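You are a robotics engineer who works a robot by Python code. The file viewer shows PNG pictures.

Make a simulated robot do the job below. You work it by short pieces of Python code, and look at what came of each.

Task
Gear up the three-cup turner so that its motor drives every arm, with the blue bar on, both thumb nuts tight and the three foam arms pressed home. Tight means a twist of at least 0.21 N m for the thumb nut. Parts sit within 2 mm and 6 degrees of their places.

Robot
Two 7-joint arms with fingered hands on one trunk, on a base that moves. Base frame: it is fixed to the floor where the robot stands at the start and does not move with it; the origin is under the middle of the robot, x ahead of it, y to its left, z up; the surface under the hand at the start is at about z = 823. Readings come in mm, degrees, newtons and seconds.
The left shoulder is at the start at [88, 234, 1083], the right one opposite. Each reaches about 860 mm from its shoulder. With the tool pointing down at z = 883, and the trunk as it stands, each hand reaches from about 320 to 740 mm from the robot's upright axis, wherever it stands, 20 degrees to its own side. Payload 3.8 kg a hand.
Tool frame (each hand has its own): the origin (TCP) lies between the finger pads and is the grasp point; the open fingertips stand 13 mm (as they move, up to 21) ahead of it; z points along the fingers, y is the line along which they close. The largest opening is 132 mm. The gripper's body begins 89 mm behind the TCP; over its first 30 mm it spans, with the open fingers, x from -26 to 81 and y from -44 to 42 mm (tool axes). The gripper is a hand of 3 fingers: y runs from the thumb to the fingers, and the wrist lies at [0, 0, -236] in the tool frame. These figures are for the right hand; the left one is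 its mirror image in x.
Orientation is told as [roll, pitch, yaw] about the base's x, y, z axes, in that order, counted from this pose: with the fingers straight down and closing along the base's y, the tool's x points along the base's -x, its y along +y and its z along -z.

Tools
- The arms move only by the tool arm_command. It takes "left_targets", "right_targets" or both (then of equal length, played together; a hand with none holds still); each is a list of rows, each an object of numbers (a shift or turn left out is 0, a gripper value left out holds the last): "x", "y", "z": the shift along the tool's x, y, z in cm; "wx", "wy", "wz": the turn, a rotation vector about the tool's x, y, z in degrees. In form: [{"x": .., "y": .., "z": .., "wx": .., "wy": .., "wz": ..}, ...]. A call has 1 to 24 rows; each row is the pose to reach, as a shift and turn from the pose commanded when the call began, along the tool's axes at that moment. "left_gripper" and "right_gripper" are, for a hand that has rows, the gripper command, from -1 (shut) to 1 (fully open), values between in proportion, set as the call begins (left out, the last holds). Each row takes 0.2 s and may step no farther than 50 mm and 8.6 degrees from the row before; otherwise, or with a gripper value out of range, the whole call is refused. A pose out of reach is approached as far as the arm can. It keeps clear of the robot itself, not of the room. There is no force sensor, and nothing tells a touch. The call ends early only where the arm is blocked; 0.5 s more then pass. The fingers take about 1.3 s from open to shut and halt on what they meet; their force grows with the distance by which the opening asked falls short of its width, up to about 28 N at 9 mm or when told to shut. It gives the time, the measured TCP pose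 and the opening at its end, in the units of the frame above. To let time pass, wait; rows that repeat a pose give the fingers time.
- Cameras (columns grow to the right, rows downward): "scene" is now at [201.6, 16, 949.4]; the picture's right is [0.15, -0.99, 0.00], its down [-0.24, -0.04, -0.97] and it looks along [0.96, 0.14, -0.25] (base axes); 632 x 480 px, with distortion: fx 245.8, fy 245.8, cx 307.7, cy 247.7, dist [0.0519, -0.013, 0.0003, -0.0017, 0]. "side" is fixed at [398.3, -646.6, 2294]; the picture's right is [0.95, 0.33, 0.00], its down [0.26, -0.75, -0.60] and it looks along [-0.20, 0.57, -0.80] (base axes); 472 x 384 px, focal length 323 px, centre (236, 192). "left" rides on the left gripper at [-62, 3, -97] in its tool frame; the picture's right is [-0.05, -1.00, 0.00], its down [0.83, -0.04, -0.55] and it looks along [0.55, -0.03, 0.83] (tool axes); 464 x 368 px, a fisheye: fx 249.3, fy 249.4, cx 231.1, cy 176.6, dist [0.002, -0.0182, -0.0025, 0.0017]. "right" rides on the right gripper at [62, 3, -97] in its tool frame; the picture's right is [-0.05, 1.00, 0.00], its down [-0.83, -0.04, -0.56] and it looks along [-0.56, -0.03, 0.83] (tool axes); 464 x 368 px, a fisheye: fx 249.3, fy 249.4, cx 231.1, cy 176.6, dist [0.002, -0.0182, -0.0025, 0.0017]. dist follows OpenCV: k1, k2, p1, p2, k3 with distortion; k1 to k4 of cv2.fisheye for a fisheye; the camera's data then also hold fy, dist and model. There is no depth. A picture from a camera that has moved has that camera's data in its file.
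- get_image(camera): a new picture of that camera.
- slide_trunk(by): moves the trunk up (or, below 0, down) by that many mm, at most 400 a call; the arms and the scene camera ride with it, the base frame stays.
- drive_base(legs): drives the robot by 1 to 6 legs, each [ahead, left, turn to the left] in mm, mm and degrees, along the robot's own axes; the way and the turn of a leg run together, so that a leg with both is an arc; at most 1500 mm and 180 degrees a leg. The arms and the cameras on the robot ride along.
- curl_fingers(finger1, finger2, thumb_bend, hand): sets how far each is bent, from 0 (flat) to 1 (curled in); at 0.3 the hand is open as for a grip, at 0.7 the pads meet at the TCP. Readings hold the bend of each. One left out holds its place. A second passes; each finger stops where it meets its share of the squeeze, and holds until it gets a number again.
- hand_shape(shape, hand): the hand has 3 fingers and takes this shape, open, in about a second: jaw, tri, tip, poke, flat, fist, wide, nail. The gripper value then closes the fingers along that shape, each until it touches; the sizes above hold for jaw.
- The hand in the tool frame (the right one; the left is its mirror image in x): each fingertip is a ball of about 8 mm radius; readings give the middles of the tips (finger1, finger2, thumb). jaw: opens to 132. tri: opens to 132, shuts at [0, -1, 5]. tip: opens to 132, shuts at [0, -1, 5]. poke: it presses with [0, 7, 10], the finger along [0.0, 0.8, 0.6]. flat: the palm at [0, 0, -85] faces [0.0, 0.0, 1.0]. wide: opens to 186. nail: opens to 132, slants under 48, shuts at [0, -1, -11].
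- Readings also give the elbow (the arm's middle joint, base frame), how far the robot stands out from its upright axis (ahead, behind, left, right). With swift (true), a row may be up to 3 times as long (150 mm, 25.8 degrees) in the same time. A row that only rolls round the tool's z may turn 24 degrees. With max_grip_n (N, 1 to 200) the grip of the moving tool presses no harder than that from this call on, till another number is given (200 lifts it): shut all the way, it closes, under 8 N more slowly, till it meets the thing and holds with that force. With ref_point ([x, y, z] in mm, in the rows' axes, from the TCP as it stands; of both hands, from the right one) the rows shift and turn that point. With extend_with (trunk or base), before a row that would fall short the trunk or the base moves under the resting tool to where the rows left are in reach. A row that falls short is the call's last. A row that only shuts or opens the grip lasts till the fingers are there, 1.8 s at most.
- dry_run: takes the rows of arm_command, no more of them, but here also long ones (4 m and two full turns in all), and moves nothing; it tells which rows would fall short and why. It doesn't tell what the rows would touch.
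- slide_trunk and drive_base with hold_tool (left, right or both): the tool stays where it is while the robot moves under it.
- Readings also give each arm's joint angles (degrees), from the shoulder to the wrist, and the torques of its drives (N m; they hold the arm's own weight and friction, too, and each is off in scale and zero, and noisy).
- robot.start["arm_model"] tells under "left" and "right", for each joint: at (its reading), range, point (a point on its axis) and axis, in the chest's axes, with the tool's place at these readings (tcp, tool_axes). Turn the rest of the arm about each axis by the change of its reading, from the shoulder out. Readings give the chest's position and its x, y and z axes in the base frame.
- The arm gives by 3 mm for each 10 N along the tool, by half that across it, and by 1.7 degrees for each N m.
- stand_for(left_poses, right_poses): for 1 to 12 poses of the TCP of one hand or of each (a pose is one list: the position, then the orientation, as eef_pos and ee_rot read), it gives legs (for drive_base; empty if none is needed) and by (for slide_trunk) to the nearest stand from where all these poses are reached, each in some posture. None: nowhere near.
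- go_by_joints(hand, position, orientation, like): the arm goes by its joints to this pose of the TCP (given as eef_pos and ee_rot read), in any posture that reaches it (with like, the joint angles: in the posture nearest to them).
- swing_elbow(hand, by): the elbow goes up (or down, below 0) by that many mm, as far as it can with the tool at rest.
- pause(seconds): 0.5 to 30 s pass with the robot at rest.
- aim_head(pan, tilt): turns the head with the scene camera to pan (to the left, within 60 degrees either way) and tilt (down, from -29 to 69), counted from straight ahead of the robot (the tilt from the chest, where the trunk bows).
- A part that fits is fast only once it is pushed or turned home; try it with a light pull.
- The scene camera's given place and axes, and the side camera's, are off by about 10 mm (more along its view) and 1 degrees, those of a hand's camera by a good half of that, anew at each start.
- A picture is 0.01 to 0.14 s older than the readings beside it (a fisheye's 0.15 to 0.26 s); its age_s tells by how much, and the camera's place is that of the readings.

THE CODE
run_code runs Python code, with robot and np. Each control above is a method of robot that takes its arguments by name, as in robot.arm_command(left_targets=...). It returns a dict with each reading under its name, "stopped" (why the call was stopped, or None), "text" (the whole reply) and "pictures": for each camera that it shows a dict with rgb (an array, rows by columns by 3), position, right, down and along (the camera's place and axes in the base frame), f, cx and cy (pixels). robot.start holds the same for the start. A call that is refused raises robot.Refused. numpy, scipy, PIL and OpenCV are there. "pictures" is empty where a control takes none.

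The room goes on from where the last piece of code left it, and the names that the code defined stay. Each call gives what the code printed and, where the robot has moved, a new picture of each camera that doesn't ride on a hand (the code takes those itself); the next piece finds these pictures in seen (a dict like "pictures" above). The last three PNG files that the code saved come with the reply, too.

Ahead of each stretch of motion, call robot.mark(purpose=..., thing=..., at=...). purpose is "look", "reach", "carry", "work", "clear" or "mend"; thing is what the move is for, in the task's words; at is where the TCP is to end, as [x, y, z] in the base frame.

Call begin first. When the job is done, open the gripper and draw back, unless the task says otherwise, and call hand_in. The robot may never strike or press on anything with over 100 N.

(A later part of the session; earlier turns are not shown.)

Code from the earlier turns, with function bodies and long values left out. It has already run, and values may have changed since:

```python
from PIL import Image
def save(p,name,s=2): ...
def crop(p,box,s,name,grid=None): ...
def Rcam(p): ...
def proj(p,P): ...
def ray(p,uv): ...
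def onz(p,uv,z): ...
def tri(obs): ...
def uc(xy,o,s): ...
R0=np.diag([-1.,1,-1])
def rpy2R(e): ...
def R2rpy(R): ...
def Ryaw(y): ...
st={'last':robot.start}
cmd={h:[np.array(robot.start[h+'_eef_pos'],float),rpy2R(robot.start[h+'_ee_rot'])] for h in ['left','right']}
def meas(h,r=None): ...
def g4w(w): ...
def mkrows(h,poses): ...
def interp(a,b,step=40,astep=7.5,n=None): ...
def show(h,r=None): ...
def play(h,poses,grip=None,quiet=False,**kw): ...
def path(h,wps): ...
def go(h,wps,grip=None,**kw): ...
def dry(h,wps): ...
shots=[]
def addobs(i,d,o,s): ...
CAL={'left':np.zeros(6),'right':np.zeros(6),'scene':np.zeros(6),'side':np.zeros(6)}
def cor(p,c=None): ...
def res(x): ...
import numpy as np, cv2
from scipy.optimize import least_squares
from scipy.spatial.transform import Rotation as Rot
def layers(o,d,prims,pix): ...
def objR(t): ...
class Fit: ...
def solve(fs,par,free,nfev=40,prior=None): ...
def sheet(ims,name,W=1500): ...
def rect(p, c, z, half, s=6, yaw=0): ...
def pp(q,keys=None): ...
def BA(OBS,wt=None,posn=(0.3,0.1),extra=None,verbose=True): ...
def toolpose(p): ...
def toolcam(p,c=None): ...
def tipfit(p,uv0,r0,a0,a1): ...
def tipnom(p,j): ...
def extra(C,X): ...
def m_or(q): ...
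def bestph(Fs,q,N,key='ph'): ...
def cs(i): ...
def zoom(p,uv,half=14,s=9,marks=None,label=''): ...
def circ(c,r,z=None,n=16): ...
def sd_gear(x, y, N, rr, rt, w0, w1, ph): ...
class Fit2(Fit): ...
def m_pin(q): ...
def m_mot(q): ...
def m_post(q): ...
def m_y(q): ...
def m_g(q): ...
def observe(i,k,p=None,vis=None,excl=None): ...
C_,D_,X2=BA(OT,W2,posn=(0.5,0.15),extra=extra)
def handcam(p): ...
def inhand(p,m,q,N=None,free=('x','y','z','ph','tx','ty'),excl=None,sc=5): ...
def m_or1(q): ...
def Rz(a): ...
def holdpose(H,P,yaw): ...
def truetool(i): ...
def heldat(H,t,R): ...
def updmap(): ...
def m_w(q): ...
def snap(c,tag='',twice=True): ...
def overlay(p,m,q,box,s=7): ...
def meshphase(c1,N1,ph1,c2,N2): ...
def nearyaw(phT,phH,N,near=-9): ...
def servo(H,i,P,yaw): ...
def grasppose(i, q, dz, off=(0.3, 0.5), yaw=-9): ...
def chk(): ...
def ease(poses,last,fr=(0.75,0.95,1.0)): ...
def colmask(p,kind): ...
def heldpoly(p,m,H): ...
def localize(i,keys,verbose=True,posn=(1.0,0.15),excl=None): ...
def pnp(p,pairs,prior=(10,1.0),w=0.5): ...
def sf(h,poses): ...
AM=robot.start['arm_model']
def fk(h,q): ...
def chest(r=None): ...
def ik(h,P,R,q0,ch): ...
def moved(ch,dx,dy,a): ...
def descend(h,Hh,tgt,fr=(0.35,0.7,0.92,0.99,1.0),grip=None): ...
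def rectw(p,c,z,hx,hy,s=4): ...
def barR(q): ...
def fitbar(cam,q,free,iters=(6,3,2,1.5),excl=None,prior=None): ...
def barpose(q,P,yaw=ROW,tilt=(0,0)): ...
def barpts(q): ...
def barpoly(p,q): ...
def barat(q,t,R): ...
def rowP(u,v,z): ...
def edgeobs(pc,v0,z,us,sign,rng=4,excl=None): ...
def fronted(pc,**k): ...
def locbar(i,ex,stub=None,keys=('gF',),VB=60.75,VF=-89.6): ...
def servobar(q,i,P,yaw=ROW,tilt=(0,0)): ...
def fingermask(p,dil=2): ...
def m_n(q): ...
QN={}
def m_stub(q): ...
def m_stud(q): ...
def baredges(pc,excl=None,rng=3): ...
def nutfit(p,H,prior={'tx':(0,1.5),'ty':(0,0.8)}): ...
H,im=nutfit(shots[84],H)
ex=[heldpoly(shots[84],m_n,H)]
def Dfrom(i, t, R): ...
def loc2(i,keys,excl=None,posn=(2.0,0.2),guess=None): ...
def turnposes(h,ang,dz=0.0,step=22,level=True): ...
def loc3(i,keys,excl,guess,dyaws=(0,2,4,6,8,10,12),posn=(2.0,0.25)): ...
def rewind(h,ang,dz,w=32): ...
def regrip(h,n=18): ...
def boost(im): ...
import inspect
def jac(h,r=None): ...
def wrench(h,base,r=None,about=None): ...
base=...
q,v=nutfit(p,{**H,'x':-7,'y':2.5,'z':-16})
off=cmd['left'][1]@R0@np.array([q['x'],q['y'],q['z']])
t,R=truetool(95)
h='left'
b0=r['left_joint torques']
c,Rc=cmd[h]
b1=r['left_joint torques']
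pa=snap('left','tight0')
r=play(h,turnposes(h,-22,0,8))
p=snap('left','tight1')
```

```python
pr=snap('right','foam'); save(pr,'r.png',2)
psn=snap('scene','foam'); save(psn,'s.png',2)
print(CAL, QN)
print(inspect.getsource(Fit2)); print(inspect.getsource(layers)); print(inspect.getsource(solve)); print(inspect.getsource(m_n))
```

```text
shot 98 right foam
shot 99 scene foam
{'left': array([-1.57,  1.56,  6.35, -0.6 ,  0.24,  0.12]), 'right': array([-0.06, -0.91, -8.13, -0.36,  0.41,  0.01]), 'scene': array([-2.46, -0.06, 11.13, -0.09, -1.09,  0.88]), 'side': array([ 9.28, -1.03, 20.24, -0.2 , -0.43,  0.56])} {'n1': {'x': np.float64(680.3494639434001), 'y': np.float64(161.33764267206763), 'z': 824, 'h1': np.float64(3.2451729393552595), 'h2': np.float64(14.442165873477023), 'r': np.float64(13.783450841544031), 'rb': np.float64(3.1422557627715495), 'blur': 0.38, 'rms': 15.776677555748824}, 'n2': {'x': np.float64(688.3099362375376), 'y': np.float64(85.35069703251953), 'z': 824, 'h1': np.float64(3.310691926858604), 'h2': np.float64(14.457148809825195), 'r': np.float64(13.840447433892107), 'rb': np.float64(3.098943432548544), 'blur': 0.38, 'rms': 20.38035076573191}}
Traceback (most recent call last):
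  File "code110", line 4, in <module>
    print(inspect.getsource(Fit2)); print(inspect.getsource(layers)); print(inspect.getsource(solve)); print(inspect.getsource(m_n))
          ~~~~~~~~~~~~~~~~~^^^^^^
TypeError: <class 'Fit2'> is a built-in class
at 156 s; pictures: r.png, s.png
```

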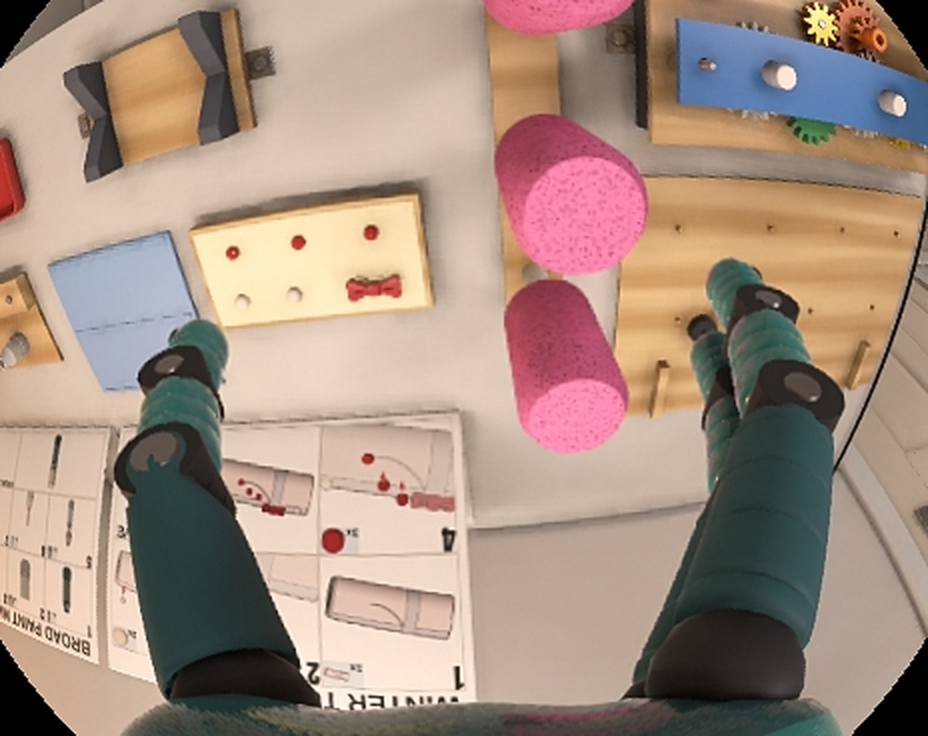

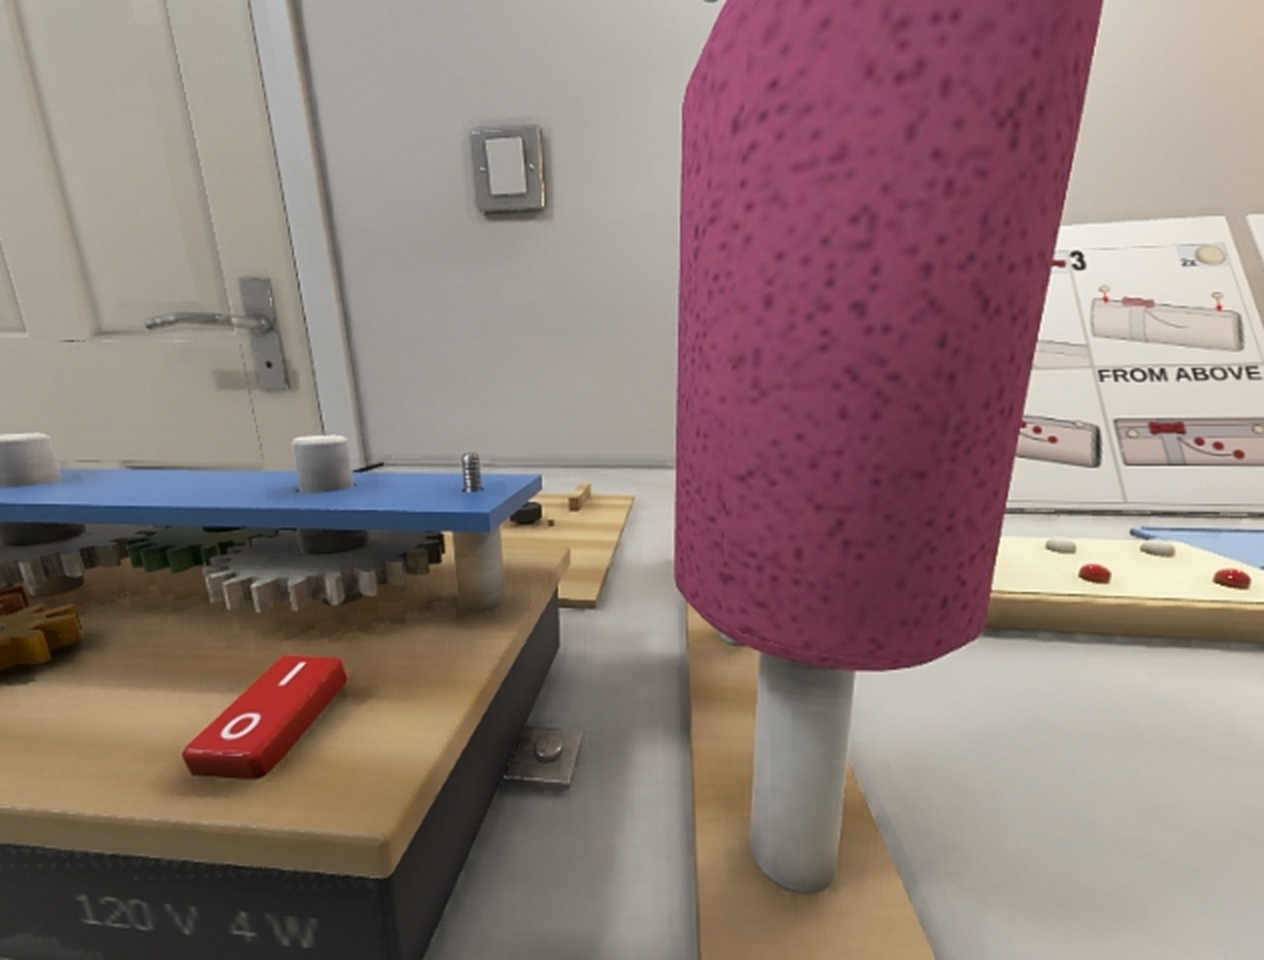

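```python
def pink(rgb):
    a=rgb.astype(float); R_,G_,B_=a[...,0],a[...,1],a[...,2]
    return (R_>G_*1.35+8)&(B_>G_*1.08+3)&(R_>B_*1.1)
L_=[]
for i,p in enumerate(shots):
    n=int(pink(p['rgb']).sum())
    if n>250: L_.append(i); print(i,p['cam'],p['tag'],n,np.round(p['position']), i in D_)
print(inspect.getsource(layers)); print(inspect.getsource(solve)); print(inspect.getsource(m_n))
```

```text
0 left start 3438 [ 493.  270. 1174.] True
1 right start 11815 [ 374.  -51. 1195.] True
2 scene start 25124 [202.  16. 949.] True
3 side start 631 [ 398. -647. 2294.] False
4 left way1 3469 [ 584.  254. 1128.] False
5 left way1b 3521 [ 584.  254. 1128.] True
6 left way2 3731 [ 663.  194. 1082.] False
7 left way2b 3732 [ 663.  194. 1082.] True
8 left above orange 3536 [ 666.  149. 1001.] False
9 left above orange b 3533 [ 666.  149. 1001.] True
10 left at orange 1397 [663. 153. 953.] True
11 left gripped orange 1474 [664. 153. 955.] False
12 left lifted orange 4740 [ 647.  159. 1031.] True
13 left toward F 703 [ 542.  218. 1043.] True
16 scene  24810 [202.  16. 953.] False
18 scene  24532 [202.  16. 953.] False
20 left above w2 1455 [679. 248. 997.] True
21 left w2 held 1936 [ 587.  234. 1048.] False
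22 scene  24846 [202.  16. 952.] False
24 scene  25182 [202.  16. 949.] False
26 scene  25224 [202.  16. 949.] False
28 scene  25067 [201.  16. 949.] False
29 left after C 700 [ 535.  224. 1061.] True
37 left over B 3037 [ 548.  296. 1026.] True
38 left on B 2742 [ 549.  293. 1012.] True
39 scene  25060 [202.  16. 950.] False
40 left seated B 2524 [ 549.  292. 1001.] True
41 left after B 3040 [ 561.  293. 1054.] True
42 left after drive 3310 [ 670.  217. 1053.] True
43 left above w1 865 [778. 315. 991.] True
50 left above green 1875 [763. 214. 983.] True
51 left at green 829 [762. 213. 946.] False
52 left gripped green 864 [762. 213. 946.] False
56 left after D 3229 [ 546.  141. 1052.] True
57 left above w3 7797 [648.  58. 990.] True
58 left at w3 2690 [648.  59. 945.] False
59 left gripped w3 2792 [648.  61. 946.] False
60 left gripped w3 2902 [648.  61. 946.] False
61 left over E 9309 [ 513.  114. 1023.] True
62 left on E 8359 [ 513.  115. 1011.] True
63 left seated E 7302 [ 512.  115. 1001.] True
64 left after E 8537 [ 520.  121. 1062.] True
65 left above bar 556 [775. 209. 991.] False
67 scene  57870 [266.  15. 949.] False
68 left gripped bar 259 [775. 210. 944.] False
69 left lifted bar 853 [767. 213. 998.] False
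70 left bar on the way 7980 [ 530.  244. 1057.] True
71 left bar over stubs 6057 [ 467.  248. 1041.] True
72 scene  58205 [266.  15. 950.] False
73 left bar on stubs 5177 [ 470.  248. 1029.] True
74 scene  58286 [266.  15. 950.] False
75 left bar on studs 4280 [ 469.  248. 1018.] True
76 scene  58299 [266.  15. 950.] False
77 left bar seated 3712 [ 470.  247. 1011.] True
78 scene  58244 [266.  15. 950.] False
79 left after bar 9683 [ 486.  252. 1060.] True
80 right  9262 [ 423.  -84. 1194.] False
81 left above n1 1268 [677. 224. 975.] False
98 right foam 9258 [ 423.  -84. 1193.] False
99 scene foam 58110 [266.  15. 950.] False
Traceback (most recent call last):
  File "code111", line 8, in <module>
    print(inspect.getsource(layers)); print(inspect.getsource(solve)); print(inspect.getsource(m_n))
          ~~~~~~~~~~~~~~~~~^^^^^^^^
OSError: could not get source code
at 156 s; pictures: none, as the robot has not moved
```

```python
def lab(i,s=1.0):
    im=shots[i]['rgb'].copy(); 
    if s!=1: im=cv2.resize(im,None,fx=s,fy=s,interpolation=cv2.INTER_CUBIC)
    cv2.putText(im,str(i),(5,25),0,0.8,(255,0,0),2); return im
sheet([lab(i) for i in (0,1,7,12,42,57,61,64,70,71,79,81)],'z.png',W=1900)
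save(shots[2],'s.png',2)
```

```text
at 156 s; pictures: z.png, s.png
```

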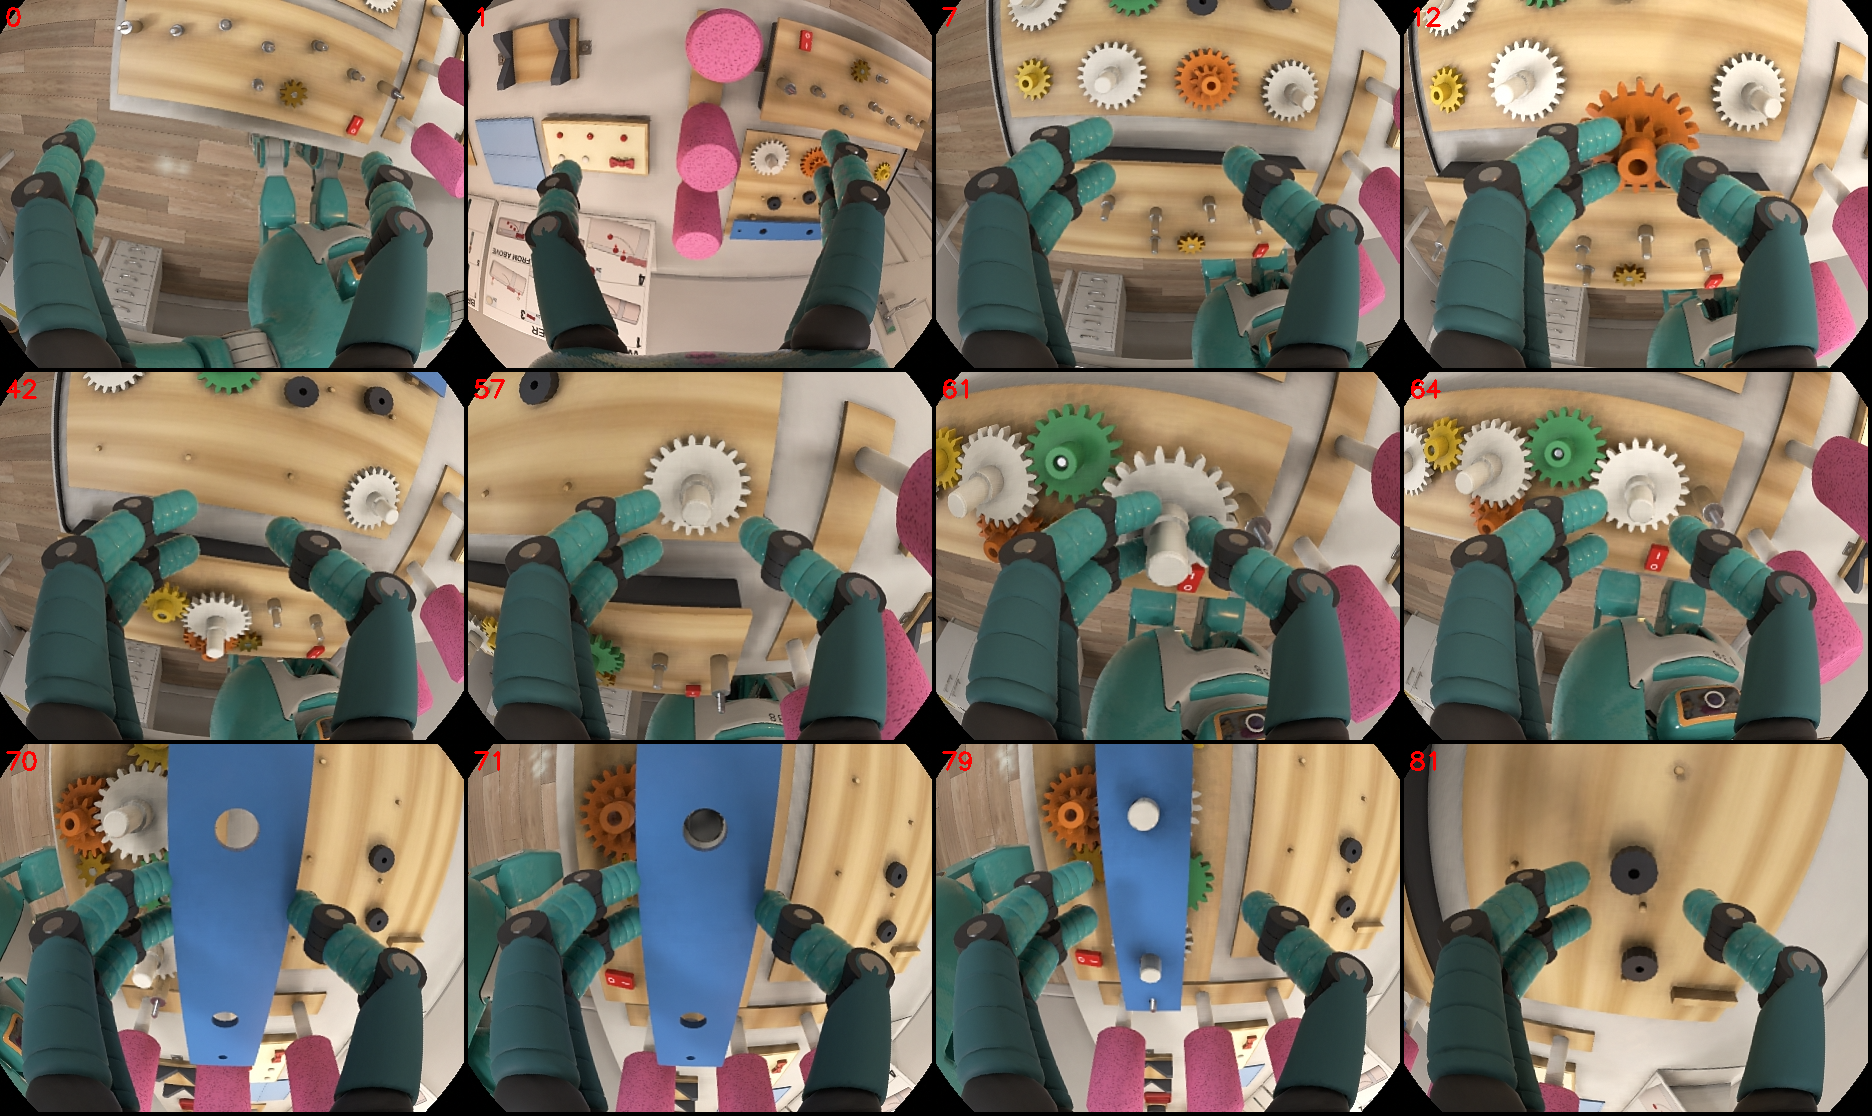

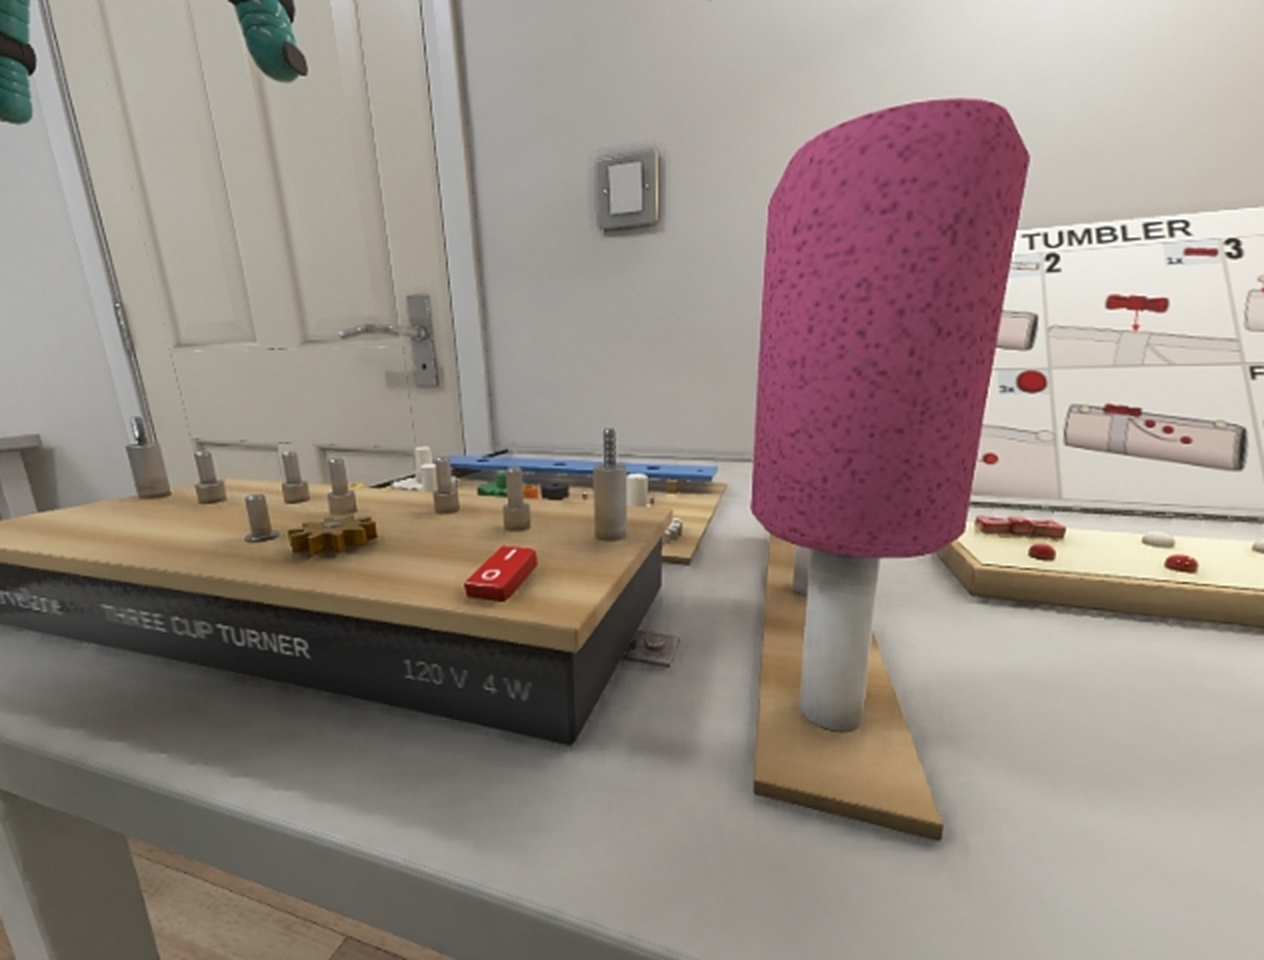

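```python
from scipy import ndimage as ndi
def pinkf(rgb):
    a=cv2.GaussianBlur(rgb,(0,0),0.7).astype(float)+3; R_,G_,B_=a[...,0],a[...,1],a[...,2]
    return np.log(R_*B_/G_**2)
def foamcontour(i,thr=0.42):
    rgb=shots[i]['rgb']; m=(pinkf(rgb)>thr)&(rgb[...,0].astype(int)>rgb[...,2].astype(int))&(rgb[...,2].astype(int)>rgb[...,1].astype(int)-2)
    m=ndi.binary_opening(ndi.binary_fill_holes(m),iterations=2)
    lb,n=ndi.label(m); sz=ndi.sum(m,lb,range(1,n+1)); m=np.isin(lb,1+np.where(sz>300)[0])
    a=rgb.astype(int); bad=((a[...,1]>a[...,0]+4)|(a[...,2]>a[...,0]+15)|(a.max(2)<50))&~m
    bad=ndi.binary_opening(bad); bad[:2]=bad[-2:]=True; bad[:,:2]=bad[:,-2:]=True
    bad=ndi.binary_dilation(bad,iterations=4)
    pts=[]
    for ax,dv in((0,(0,.5)),(1,(.5,0))):
        e=np.diff(m.astype(int),axis=ax)!=0; yy,xx=np.nonzero(e); k=~bad[yy,xx]; pts.append(np.c_[xx[k]+dv[0],yy[k]+dv[1]])
    return np.vstack(pts)
def raysd(o,d,cx,cy,r,z0,z1):
    # min over the ray of the signed distance to an upright cylinder
    t0=((np.array([cx,cy,(z0+z1)/2])-o)*d).sum(1); lo=t0-120; hi=t0+120
    def f(t):
        P=o+d*t[:,None]; a=np.hypot(P[:,0]-cx,P[:,1]-cy)-r; b=np.abs(P[:,2]-(z0+z1)/2)-(z1-z0)/2
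        return np.minimum(np.maximum(a,b),0)+np.hypot(np.maximum(a,0),np.maximum(b,0))
    for _ in range(36):
        m1=lo+(hi-lo)*0.382; m2=lo+(hi-lo)*0.618; k=f(m1)<f(m2); hi=np.where(k,m2,hi); lo=np.where(k,lo,m1)
    return f((lo+hi)/2),t0
def fitfoam(idx,x0,sub=3):
    O=[];Dd=[];I=[]
    for i in idx:
        pts=foamcontour(i)[::sub if shots[i]['cam']!='scene' else 3*sub]; pc=cs(i); d=ray(pc,pts); d/=np.linalg.norm(d,axis=1)[:,None]
        O.append(np.repeat(pc['position'][None],len(d),0)); Dd.append(d); I+= [i]*len(d)
    O=np.vstack(O);Dd=np.vstack(Dd);I=np.array(I)
    def f(x):
        S_=np.array([raysd(O,Dd,x[2*k],x[2*k+1],x[6],x[7],x[8])[0] for k in range(3)]); return S_.min(0)
    s=least_squares(f,x0,loss='soft_l1',f_scale=0.6,diff_step=None,x_scale=1,jac=lambda x:np.array([(f(x+0.05*e)-f(x-0.05*e))/0.1 for e in np.eye(9)]).T)
    print(np.round(s.x,1)); print({int(i):(int((I==i).sum()),round(float(np.median(s.fun[I==i])),2),round(float(np.std(s.fun[I==i])),2)) for i in idx}); return s.x
x0=np.array([381,-30.5,490,-48,601.6,-62.5,30,880,1005.])
XF=fitfoam([0,1,2,7,12,42,57,61,64,70,71,79],x0)
XF2=fitfoam([0,1,7,12,42,57,61,64,70,71,79],x0)
XF3=fitfoam([0,7,12,42,57,61,64,70,71,79],x0)
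```

```text
[ 382.7  -30.1  492.3  -46.6  601.7  -63.3   30.9  897.3 1003.7]
{0: (92, -0.15, 0.62), 1: (259, -0.53, 0.77), 2: (82, 0.23, 1.45), 7: (95, 0.16, 0.59), 12: (108, 0.38, 0.53), 42: (85, 0.19, 0.77), 57: (113, 0.21, 0.77), 61: (116, -0.2, 3.52), 64: (183, -0.14, 5.57), 70: (113, 0.3, 1.21), 71: (87, 0.08, 0.76), 79: (181, -0.17, 1.21)}
[ 382.8  -30.   492.3  -46.5  601.7  -63.3   30.9  897.4 1004. ]
{0: (92, -0.12, 0.62), 1: (259, -0.53, 0.8), 7: (95, 0.13, 0.62), 12: (108, 0.33, 0.51), 42: (85, 0.21, 0.81), 57: (113, 0.28, 0.79), 61: (116, -0.17, 3.5), 64: (183, -0.14, 5.55), 70: (113, 0.34, 1.21), 71: (87, 0.12, 0.76), 79: (181, -0.14, 1.2)}
[ 382.7  -30.1  492.3  -46.8  602.   -63.2   31.1  897.5 1004.4]
{0: (92, -0.17, 0.59), 7: (95, 0.06, 0.67), 12: (108, 0.21, 0.53), 42: (85, 0.11, 0.89), 57: (113, 0.11, 0.75), 61: (116, -0.21, 3.46), 64: (183, -0.25, 5.52), 70: (113, 0.44, 1.24), 71: (87, 0.02, 0.77), 79: (181, -0.3, 1.17)}
at 156 s; pictures: none, as the robot has not moved
```

```python
pc=cs(81)
print('riser',onz(pc,(270,257),824),onz(pc,(331,262),824),'peg',onz(pc,(239,163),824),'nut2',onz(pc,(235,220),838))
print(cmd['left'][0],R2rpy(cmd['left'][1]))
N2=np.array([688.3,85.4])
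dry('left',[([489.5,380,965],-60),([600,230,965],10),([686.0,84.0,878],81),([686.0,84.0,839],81),([686,84,900],81),([560,70,975],120),([441,60,967],150),([441,60,925],150),([441,60,925],40),([441,60,925],-70),([441,60,925],-170)])
```

```text
riser [[724.64  28.52 824.  ]] [[793.67  16.58 824.  ]] peg [[686.79 131.19 824.  ]] nut2 [[686.47  90.74 838.  ]]
[489.43 380.16 925.81] [  1.32  -0.06 -67.1 ]
left hand would fall short: row 6, 7, 8, 9 (row 6: joint 6, 7 at its end (1 is at the shoulder); short by 35.0 mm and 79.0 degrees; another posture of the arm reaches the last pose; with extend_with the robot looks for a place from which the rows are in reach)
left fingertips at the last pose, as now bent (base frame): [[434.0, 40.0, 920.0], [457.0, 48.0, 921.0], [439.0, 77.0, 922.0]]
at 156 s; pictures: scene, side
```

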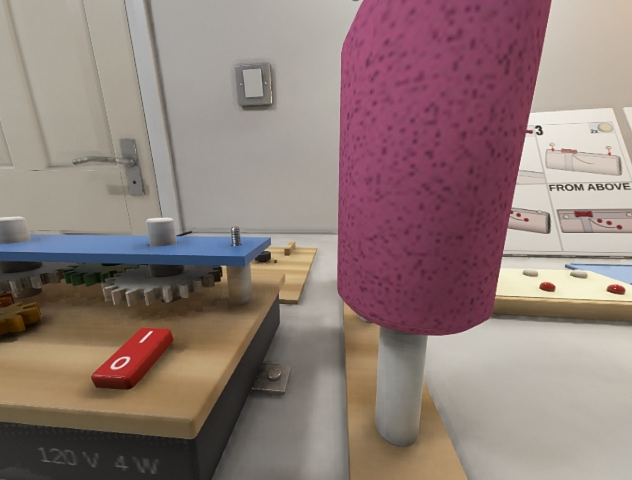

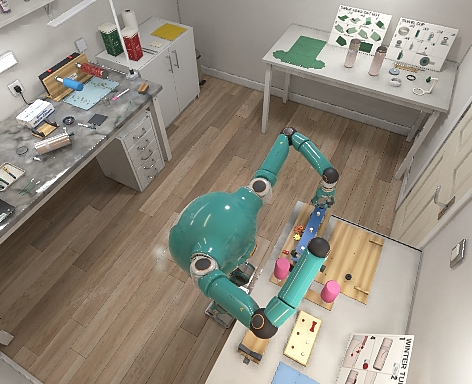

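```python
for wps in ([([489.5,380,965],-60),([600,230,965],10),([686.0,84.0,878],81),([686.0,84.0,839],81),([686,84,900],81),([560,70,965],y1),([441,60,967],y2),([441,60,925],y2),([441,60,925],y2-110),([441,60,925],y2-220),([441,60,925],y2-320)] for y1,y2 in ((81,81),(90,110),(90,135))):
    dry('left',wps)
```

```text
left hand would fall short: row 11 (row 11: joint 6, 7 at its end (1 is at the shoulder); short by 1.0 mm and 46.0 degrees; another posture of the arm reaches the last pose; with extend_with the robot looks for a place from which the rows are in reach)
left fingertips at the last pose, as now bent (base frame): [[421.0, 61.0, 920.0], [436.0, 42.0, 921.0], [457.0, 69.0, 922.0]]
left hand would fall short: row 11 (row 11: joint 6, 7 at its end (1 is at the shoulder); short by 2.0 mm and 16.0 degrees; another posture of the arm reaches the last pose; with extend_with the robot looks for a place from which the rows are in reach)
left fingertips at the last pose, as now bent (base frame): [[423.0, 51.0, 920.0], [445.0, 41.0, 921.0], [451.0, 75.0, 922.0]]
left hand would fall short: row 7, 8, 9 (row 7: joint 6, 7 at its end (1 is at the shoulder); short by 11.0 mm and 34.0 degrees; another posture of the arm reaches the last pose; with extend_with the robot looks for a place from which the rows are in reach)
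left fingertips at the last pose, as now bent (base frame): [[429.0, 43.0, 920.0], [453.0, 44.0, 921.0], [444.0, 77.0, 922.0]]
at 156 s; pictures: scene, side
```

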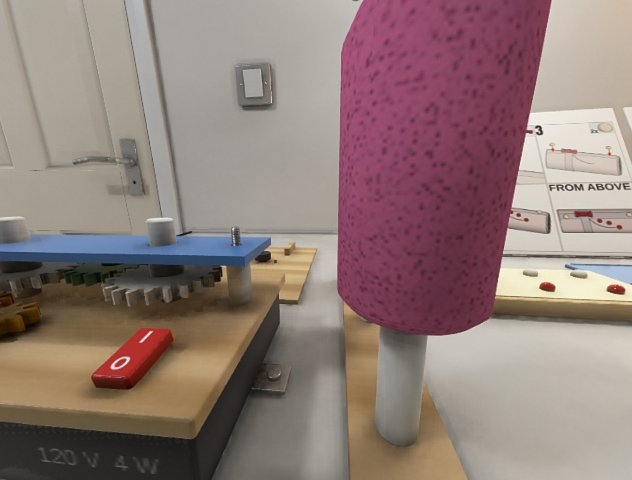

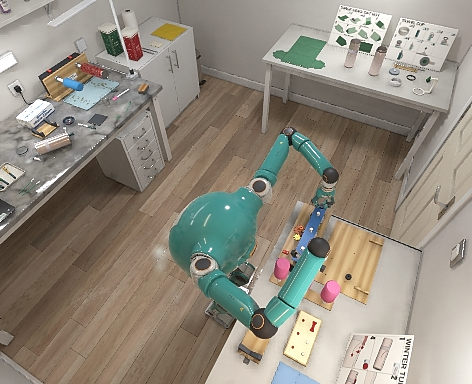

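```python
h='left'
robot.mark(purpose="clear", thing="thumb nut", at=[489.5,380,955])
c,Rc=cmd[h]
play(h,[(c,Rc),(c+[0,0,12],Rc),(c+[0,0,30],Rz(3)@Rc)],grip=g4w(42),quiet=True)
robot.mark(purpose="reach", thing="thumb nut", at=[686.0,84.0,839])
ps=path(h,[([520,335,968],-31,45),([610,205,962],27,45),([680,98,915],76,45)])
ps=ease(ps,(np.array([686.0,84.0,884]),Ryaw(81)),(0.65,1.0))
ps=ease(ps,(np.array([686.0,84.0,878]),Ryaw(81)),(0.8,1.0))
print(len(ps))
r=play(h,ps); print(r['left_joint angles'])
p=snap('left','above n2')
Hh,v=inhand(p,m_n,{**QN['n2'],'x':0,'y':0,'z':-54},free=('x','y','z'))
Image.fromarray(v).save('v.png'); save(p,'st.png',2)
```

```text
24
t=162.6 left pos [689.   85.5 878.2] rot [-0.1, -0.3, 81.4] w 42.6 meas-cmd [3.  1.5 0.2] stopped None
[119.8, 55.3, -88.7, 77.6, -77.2, 83.3, 49.4]
shot 100 left above n2
{'x': 8.94, 'y': 0.82, 'z': -39.58, 'rms': 3.44}
at 163 s; pictures: scene, side, v.png, st.png
```

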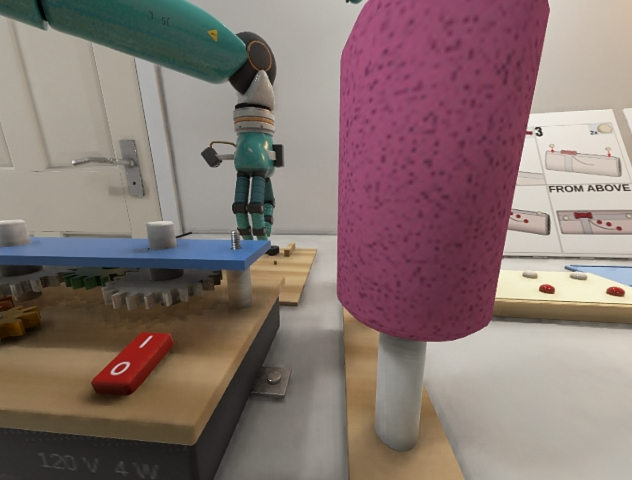

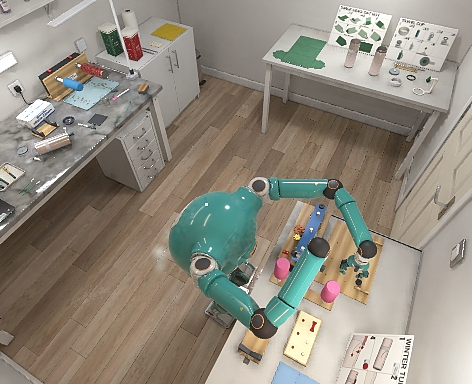

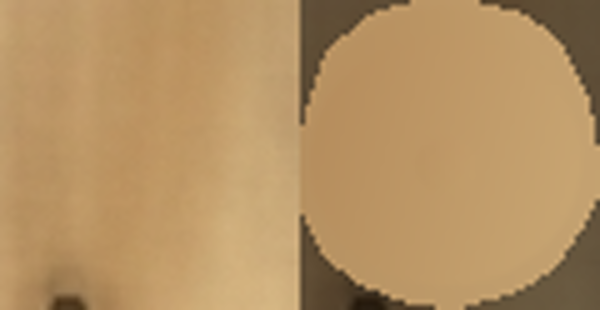

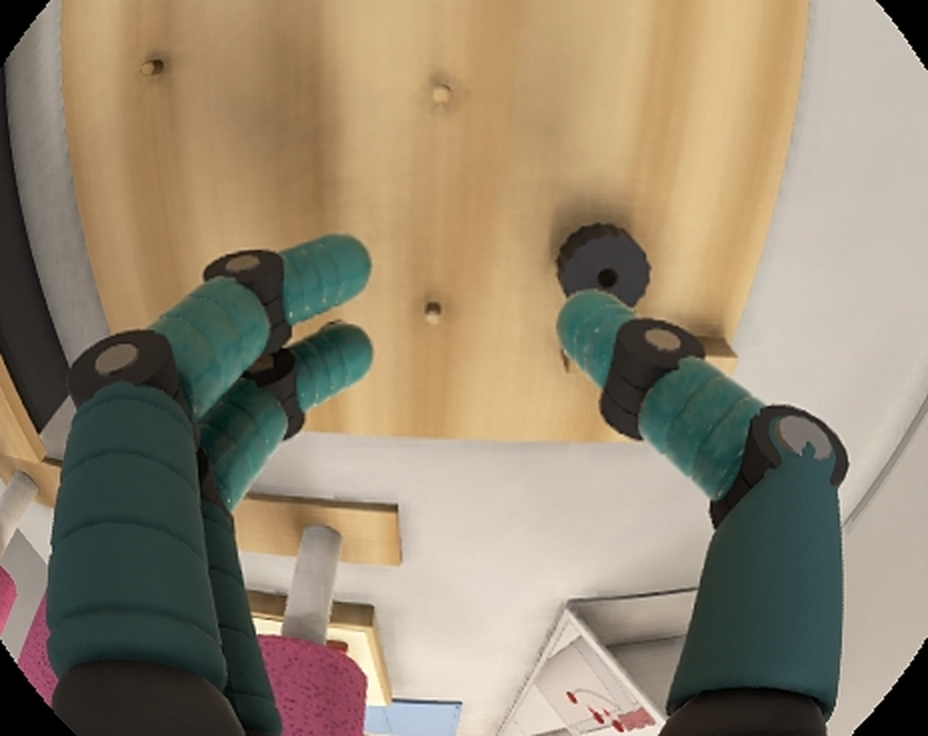

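```python
ps_=snap('scene','n2moved'); pd_=snap('side','n2moved')
def cr(p,box,s): 
    im=Image.fromarray(p['rgb']).crop(box); return np.array(im.resize((int(im.width*s),int(im.height*s)),Image.BICUBIC))
sides=[i for i,p in enumerate(shots) if p['cam']=='side']; scs=[i for i,p in enumerate(shots) if p['cam']=='scene']; print(sides,scs)
sheet([cr(shots[78],(220,210,330,300),6),cr(shots[99],(220,210,330,300),6),cr(ps_,(220,210,330,300),6),cr(pd_,(270,190,400,310),5)],'z.png',W=1400)
pc=cor(shots[100]); print('nut',onz(pc,(303.5,139),838.5),'pegs',onz(pc,(216,156),829),onz(pc,(220.5,47),829),onz(pc,(75,34),829))
print(shots[100]['tcp'], cmd['left'][0])
sheet([lab(81,2),lab(79,2)],'y.png',W=2000)
```

```text
shot 101 scene n2moved
shot 102 side n2moved
[3, 102] [2, 16, 18, 22, 24, 26, 28, 39, 67, 72, 74, 76, 78, 99, 101]
nut [[729.98  76.12 838.5 ]] pegs [[675.55  64.01 829.  ]] [[686.22 131.97 829.  ]] [[599.91 160.1  829.  ]]
[689.   85.5 878.2] [686.  84. 878.]
at 163 s; pictures: z.png, y.png
```

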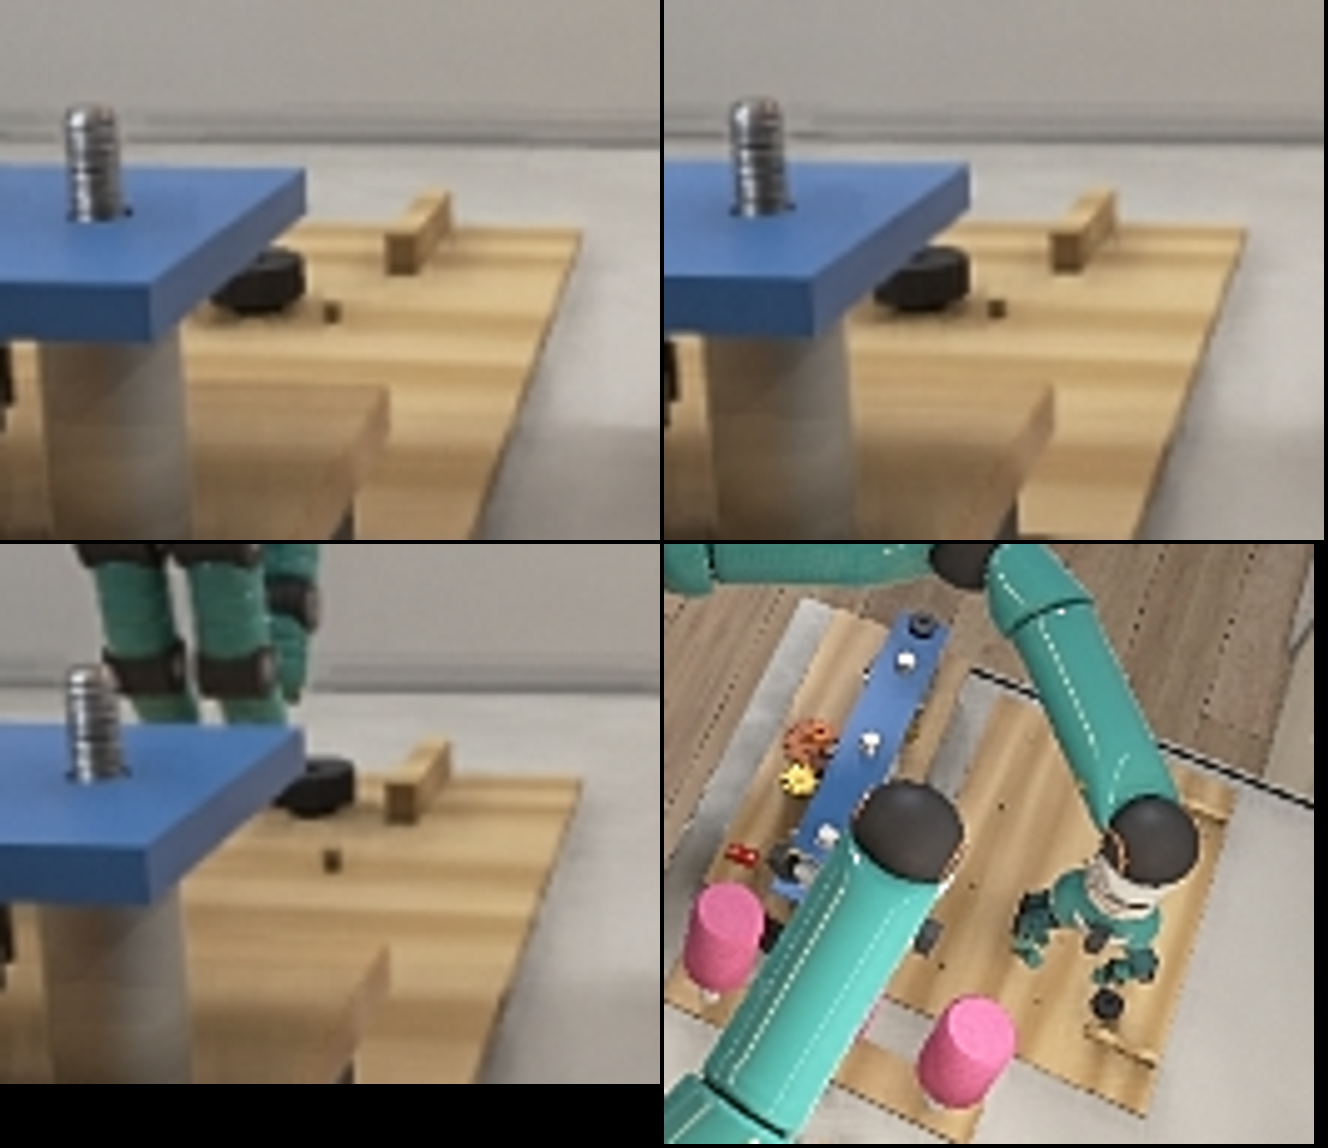

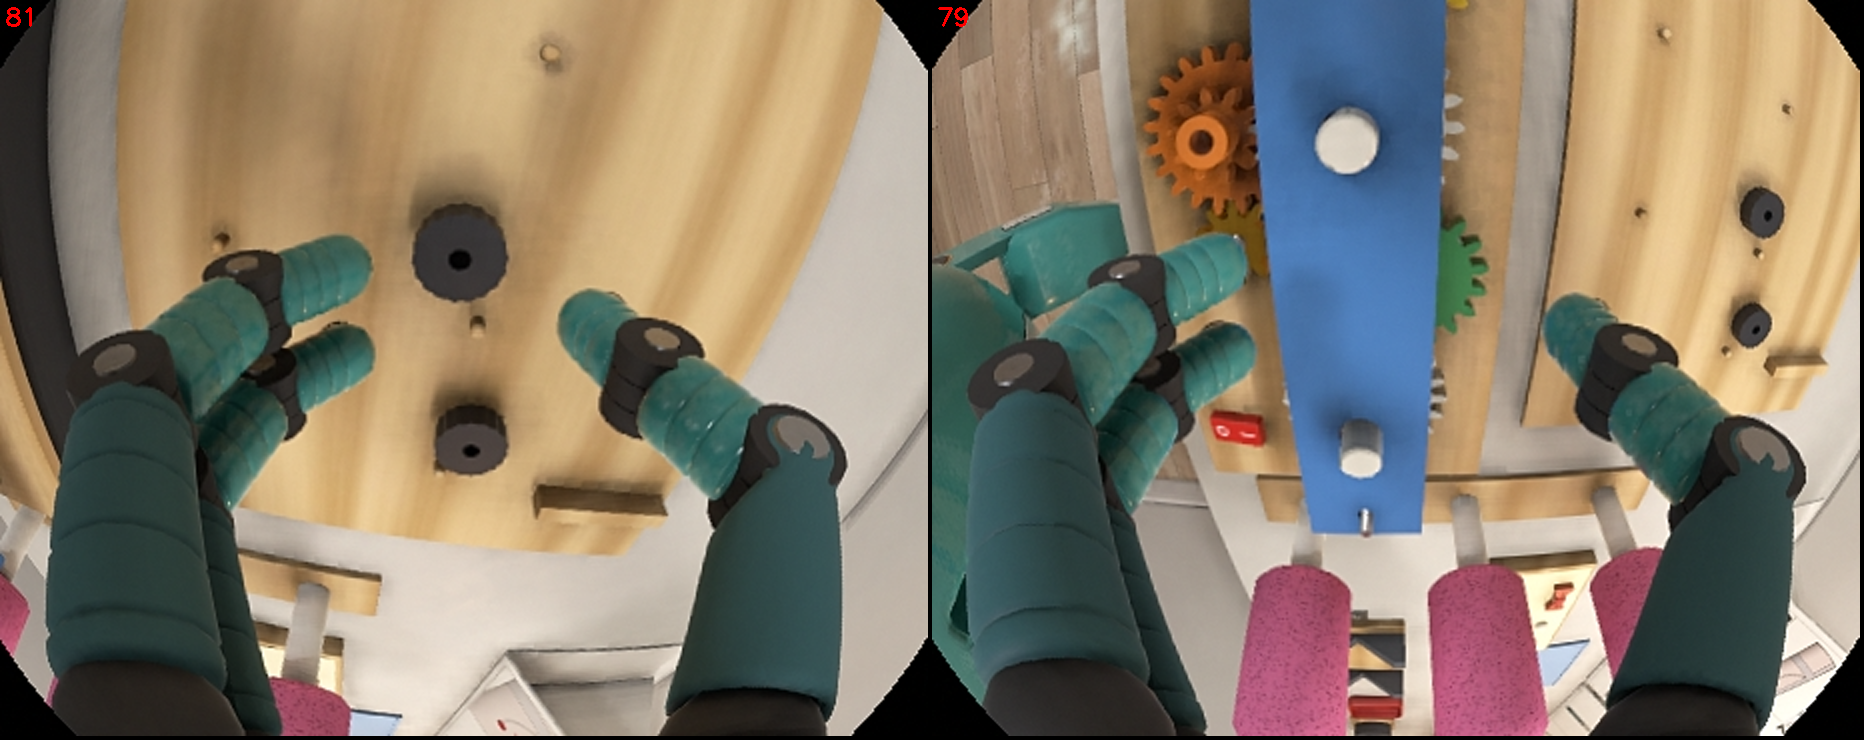

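```python
p=snap('left','above n2 b')
Rc=cmd['left'][1]; g0=(Rc@R0).T@(np.array([730,76,824])-np.array([688.3,85.4,878.5])); print(g0)
for i in (100,p['i']):
    Hh,v=inhand(shots[i],m_n,{**QN['n2'],'x':g0[0],'y':g0[1],'z':g0[2]},free=('x','y','z'))
Image.fromarray(v).save('v.png')
pc=cor(p); print('riser',onz(pc,(283.5,185),833),onz(pc,(368,178),833),onz(pc,(365,170),824))
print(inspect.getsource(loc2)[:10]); print([ (i,shots[i]['tag']) for i in range(80,92)])
H81,_=inhand(shots[81],m_n,{**QN['n1'],'x':0,'y':0,'z':-54},free=('x','y','z')); print(shots[81]['cmd'][0], shots[82]['cmd'][0])
```

```text
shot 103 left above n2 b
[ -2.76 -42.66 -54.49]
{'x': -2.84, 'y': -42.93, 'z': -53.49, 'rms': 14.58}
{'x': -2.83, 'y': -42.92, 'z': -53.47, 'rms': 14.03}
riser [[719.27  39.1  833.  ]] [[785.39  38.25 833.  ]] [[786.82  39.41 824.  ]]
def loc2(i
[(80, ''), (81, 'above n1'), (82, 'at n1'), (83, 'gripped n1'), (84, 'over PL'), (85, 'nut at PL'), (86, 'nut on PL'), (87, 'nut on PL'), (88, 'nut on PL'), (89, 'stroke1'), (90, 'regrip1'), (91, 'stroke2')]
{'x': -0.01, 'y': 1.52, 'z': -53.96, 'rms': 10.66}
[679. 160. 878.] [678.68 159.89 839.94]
at 163 s; pictures: v.png
```

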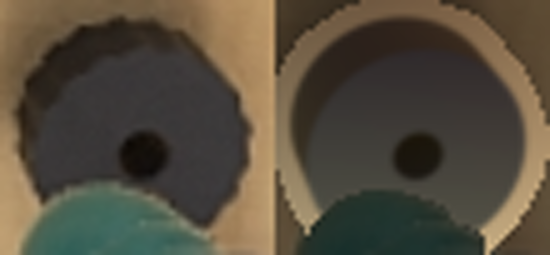

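```python
h='left'
c,Rc=cmd[h]; d=Rc@R0@(np.array([Hh['x'],Hh['y'],-53.8])-np.array((0.1,1.2,-15.9))); print(c+d)
robot.mark(purpose="reach", thing="thumb nut", at=[float(x) for x in c+d])
ps=[(c+d*[a,a,b],Rc) for a,b in ((0.35,0.05),(0.75,0.18),(0.96,0.38),(1,0.62),(1,0.85),(1,0.97),(1,1),(1,1))]
r=play(h,ps)
p=snap('left','at n2')
q,v=inhand(p,m_n,{**QN['n2'],'x':0,'y':1,'z':-16},free=('x','y','z'))
save(p,'st.png',2)
```

```text
[729.12  74.21 840.1 ]
t=164.3 left pos [730.3  75.3 841.7] rot [-0.2, 0.0, 81.3] w 42.6 meas-cmd [1.18 1.09 1.6 ] stopped None
shot 104 left at n2
{'x': 0.8, 'y': 1.5, 'z': -12.51, 'rms': 13.96}
at 164 s; pictures: scene, side, st.png
```

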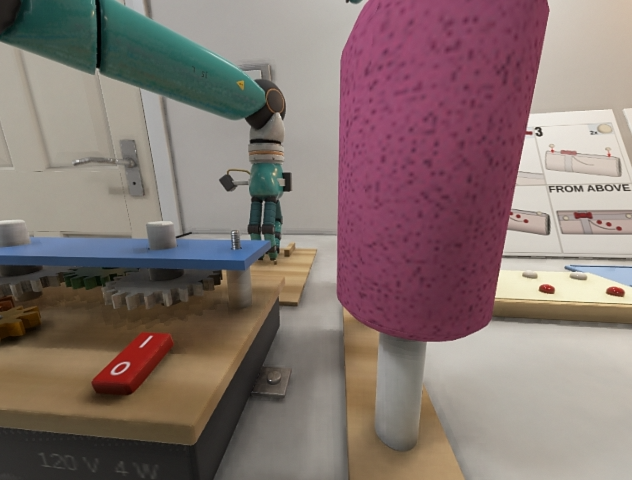

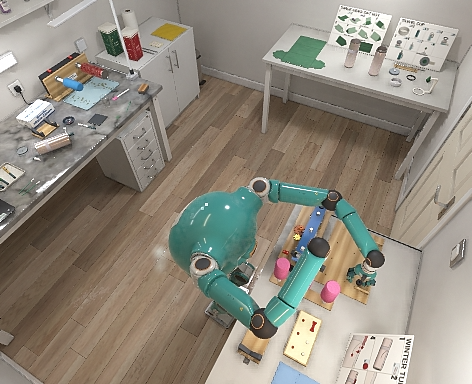

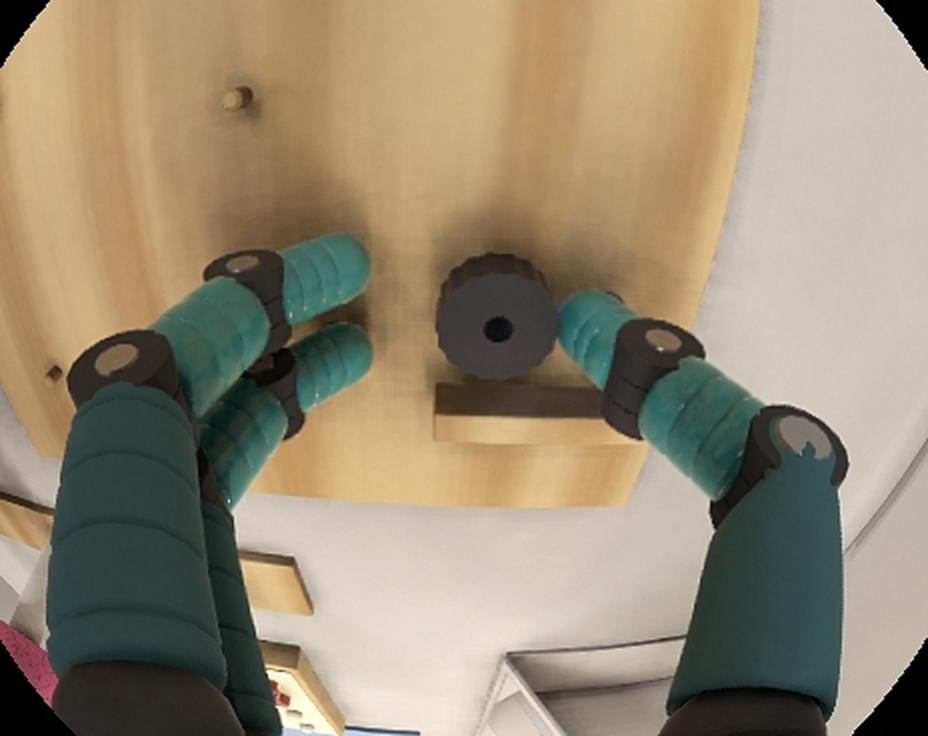

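```python
q,v=inhand(p,m_n,{**QN['n2'],'x':0,'y':-7,'z':-16},free=('x','y','z'))
p2=snap('left','at n2 b')
q2,v2=inhand(p2,m_n,{**QN['n2'],'x':0,'y':-7,'z':-16},free=('x','y','z'))
sheet([v,v2],'v.png')
pc=cor(p); print('riser',onz(pc,(217,207),833),'pegs',onz(pc,(116,49),829),onz(pc,(26.5,186.5),829),'nut',onz(pc,(249,164.5),838.5)); print(p['age_s'] if 'age_s' in p else p.keys())
```

```text
{'x': 0.22, 'y': -7.01, 'z': -15.49, 'rms': 9.83}
shot 105 left at n2 b
{'x': 0.23, 'y': -7.02, 'z': -15.47, 'rms': 9.66}
riser [[719.13  46.22 833.  ]] pegs [[686. 133. 829.]] [[587.07  68.76 829.  ]] nut [[737.54  74.34 838.5 ]]
0.174
at 164 s; pictures: v.png
```

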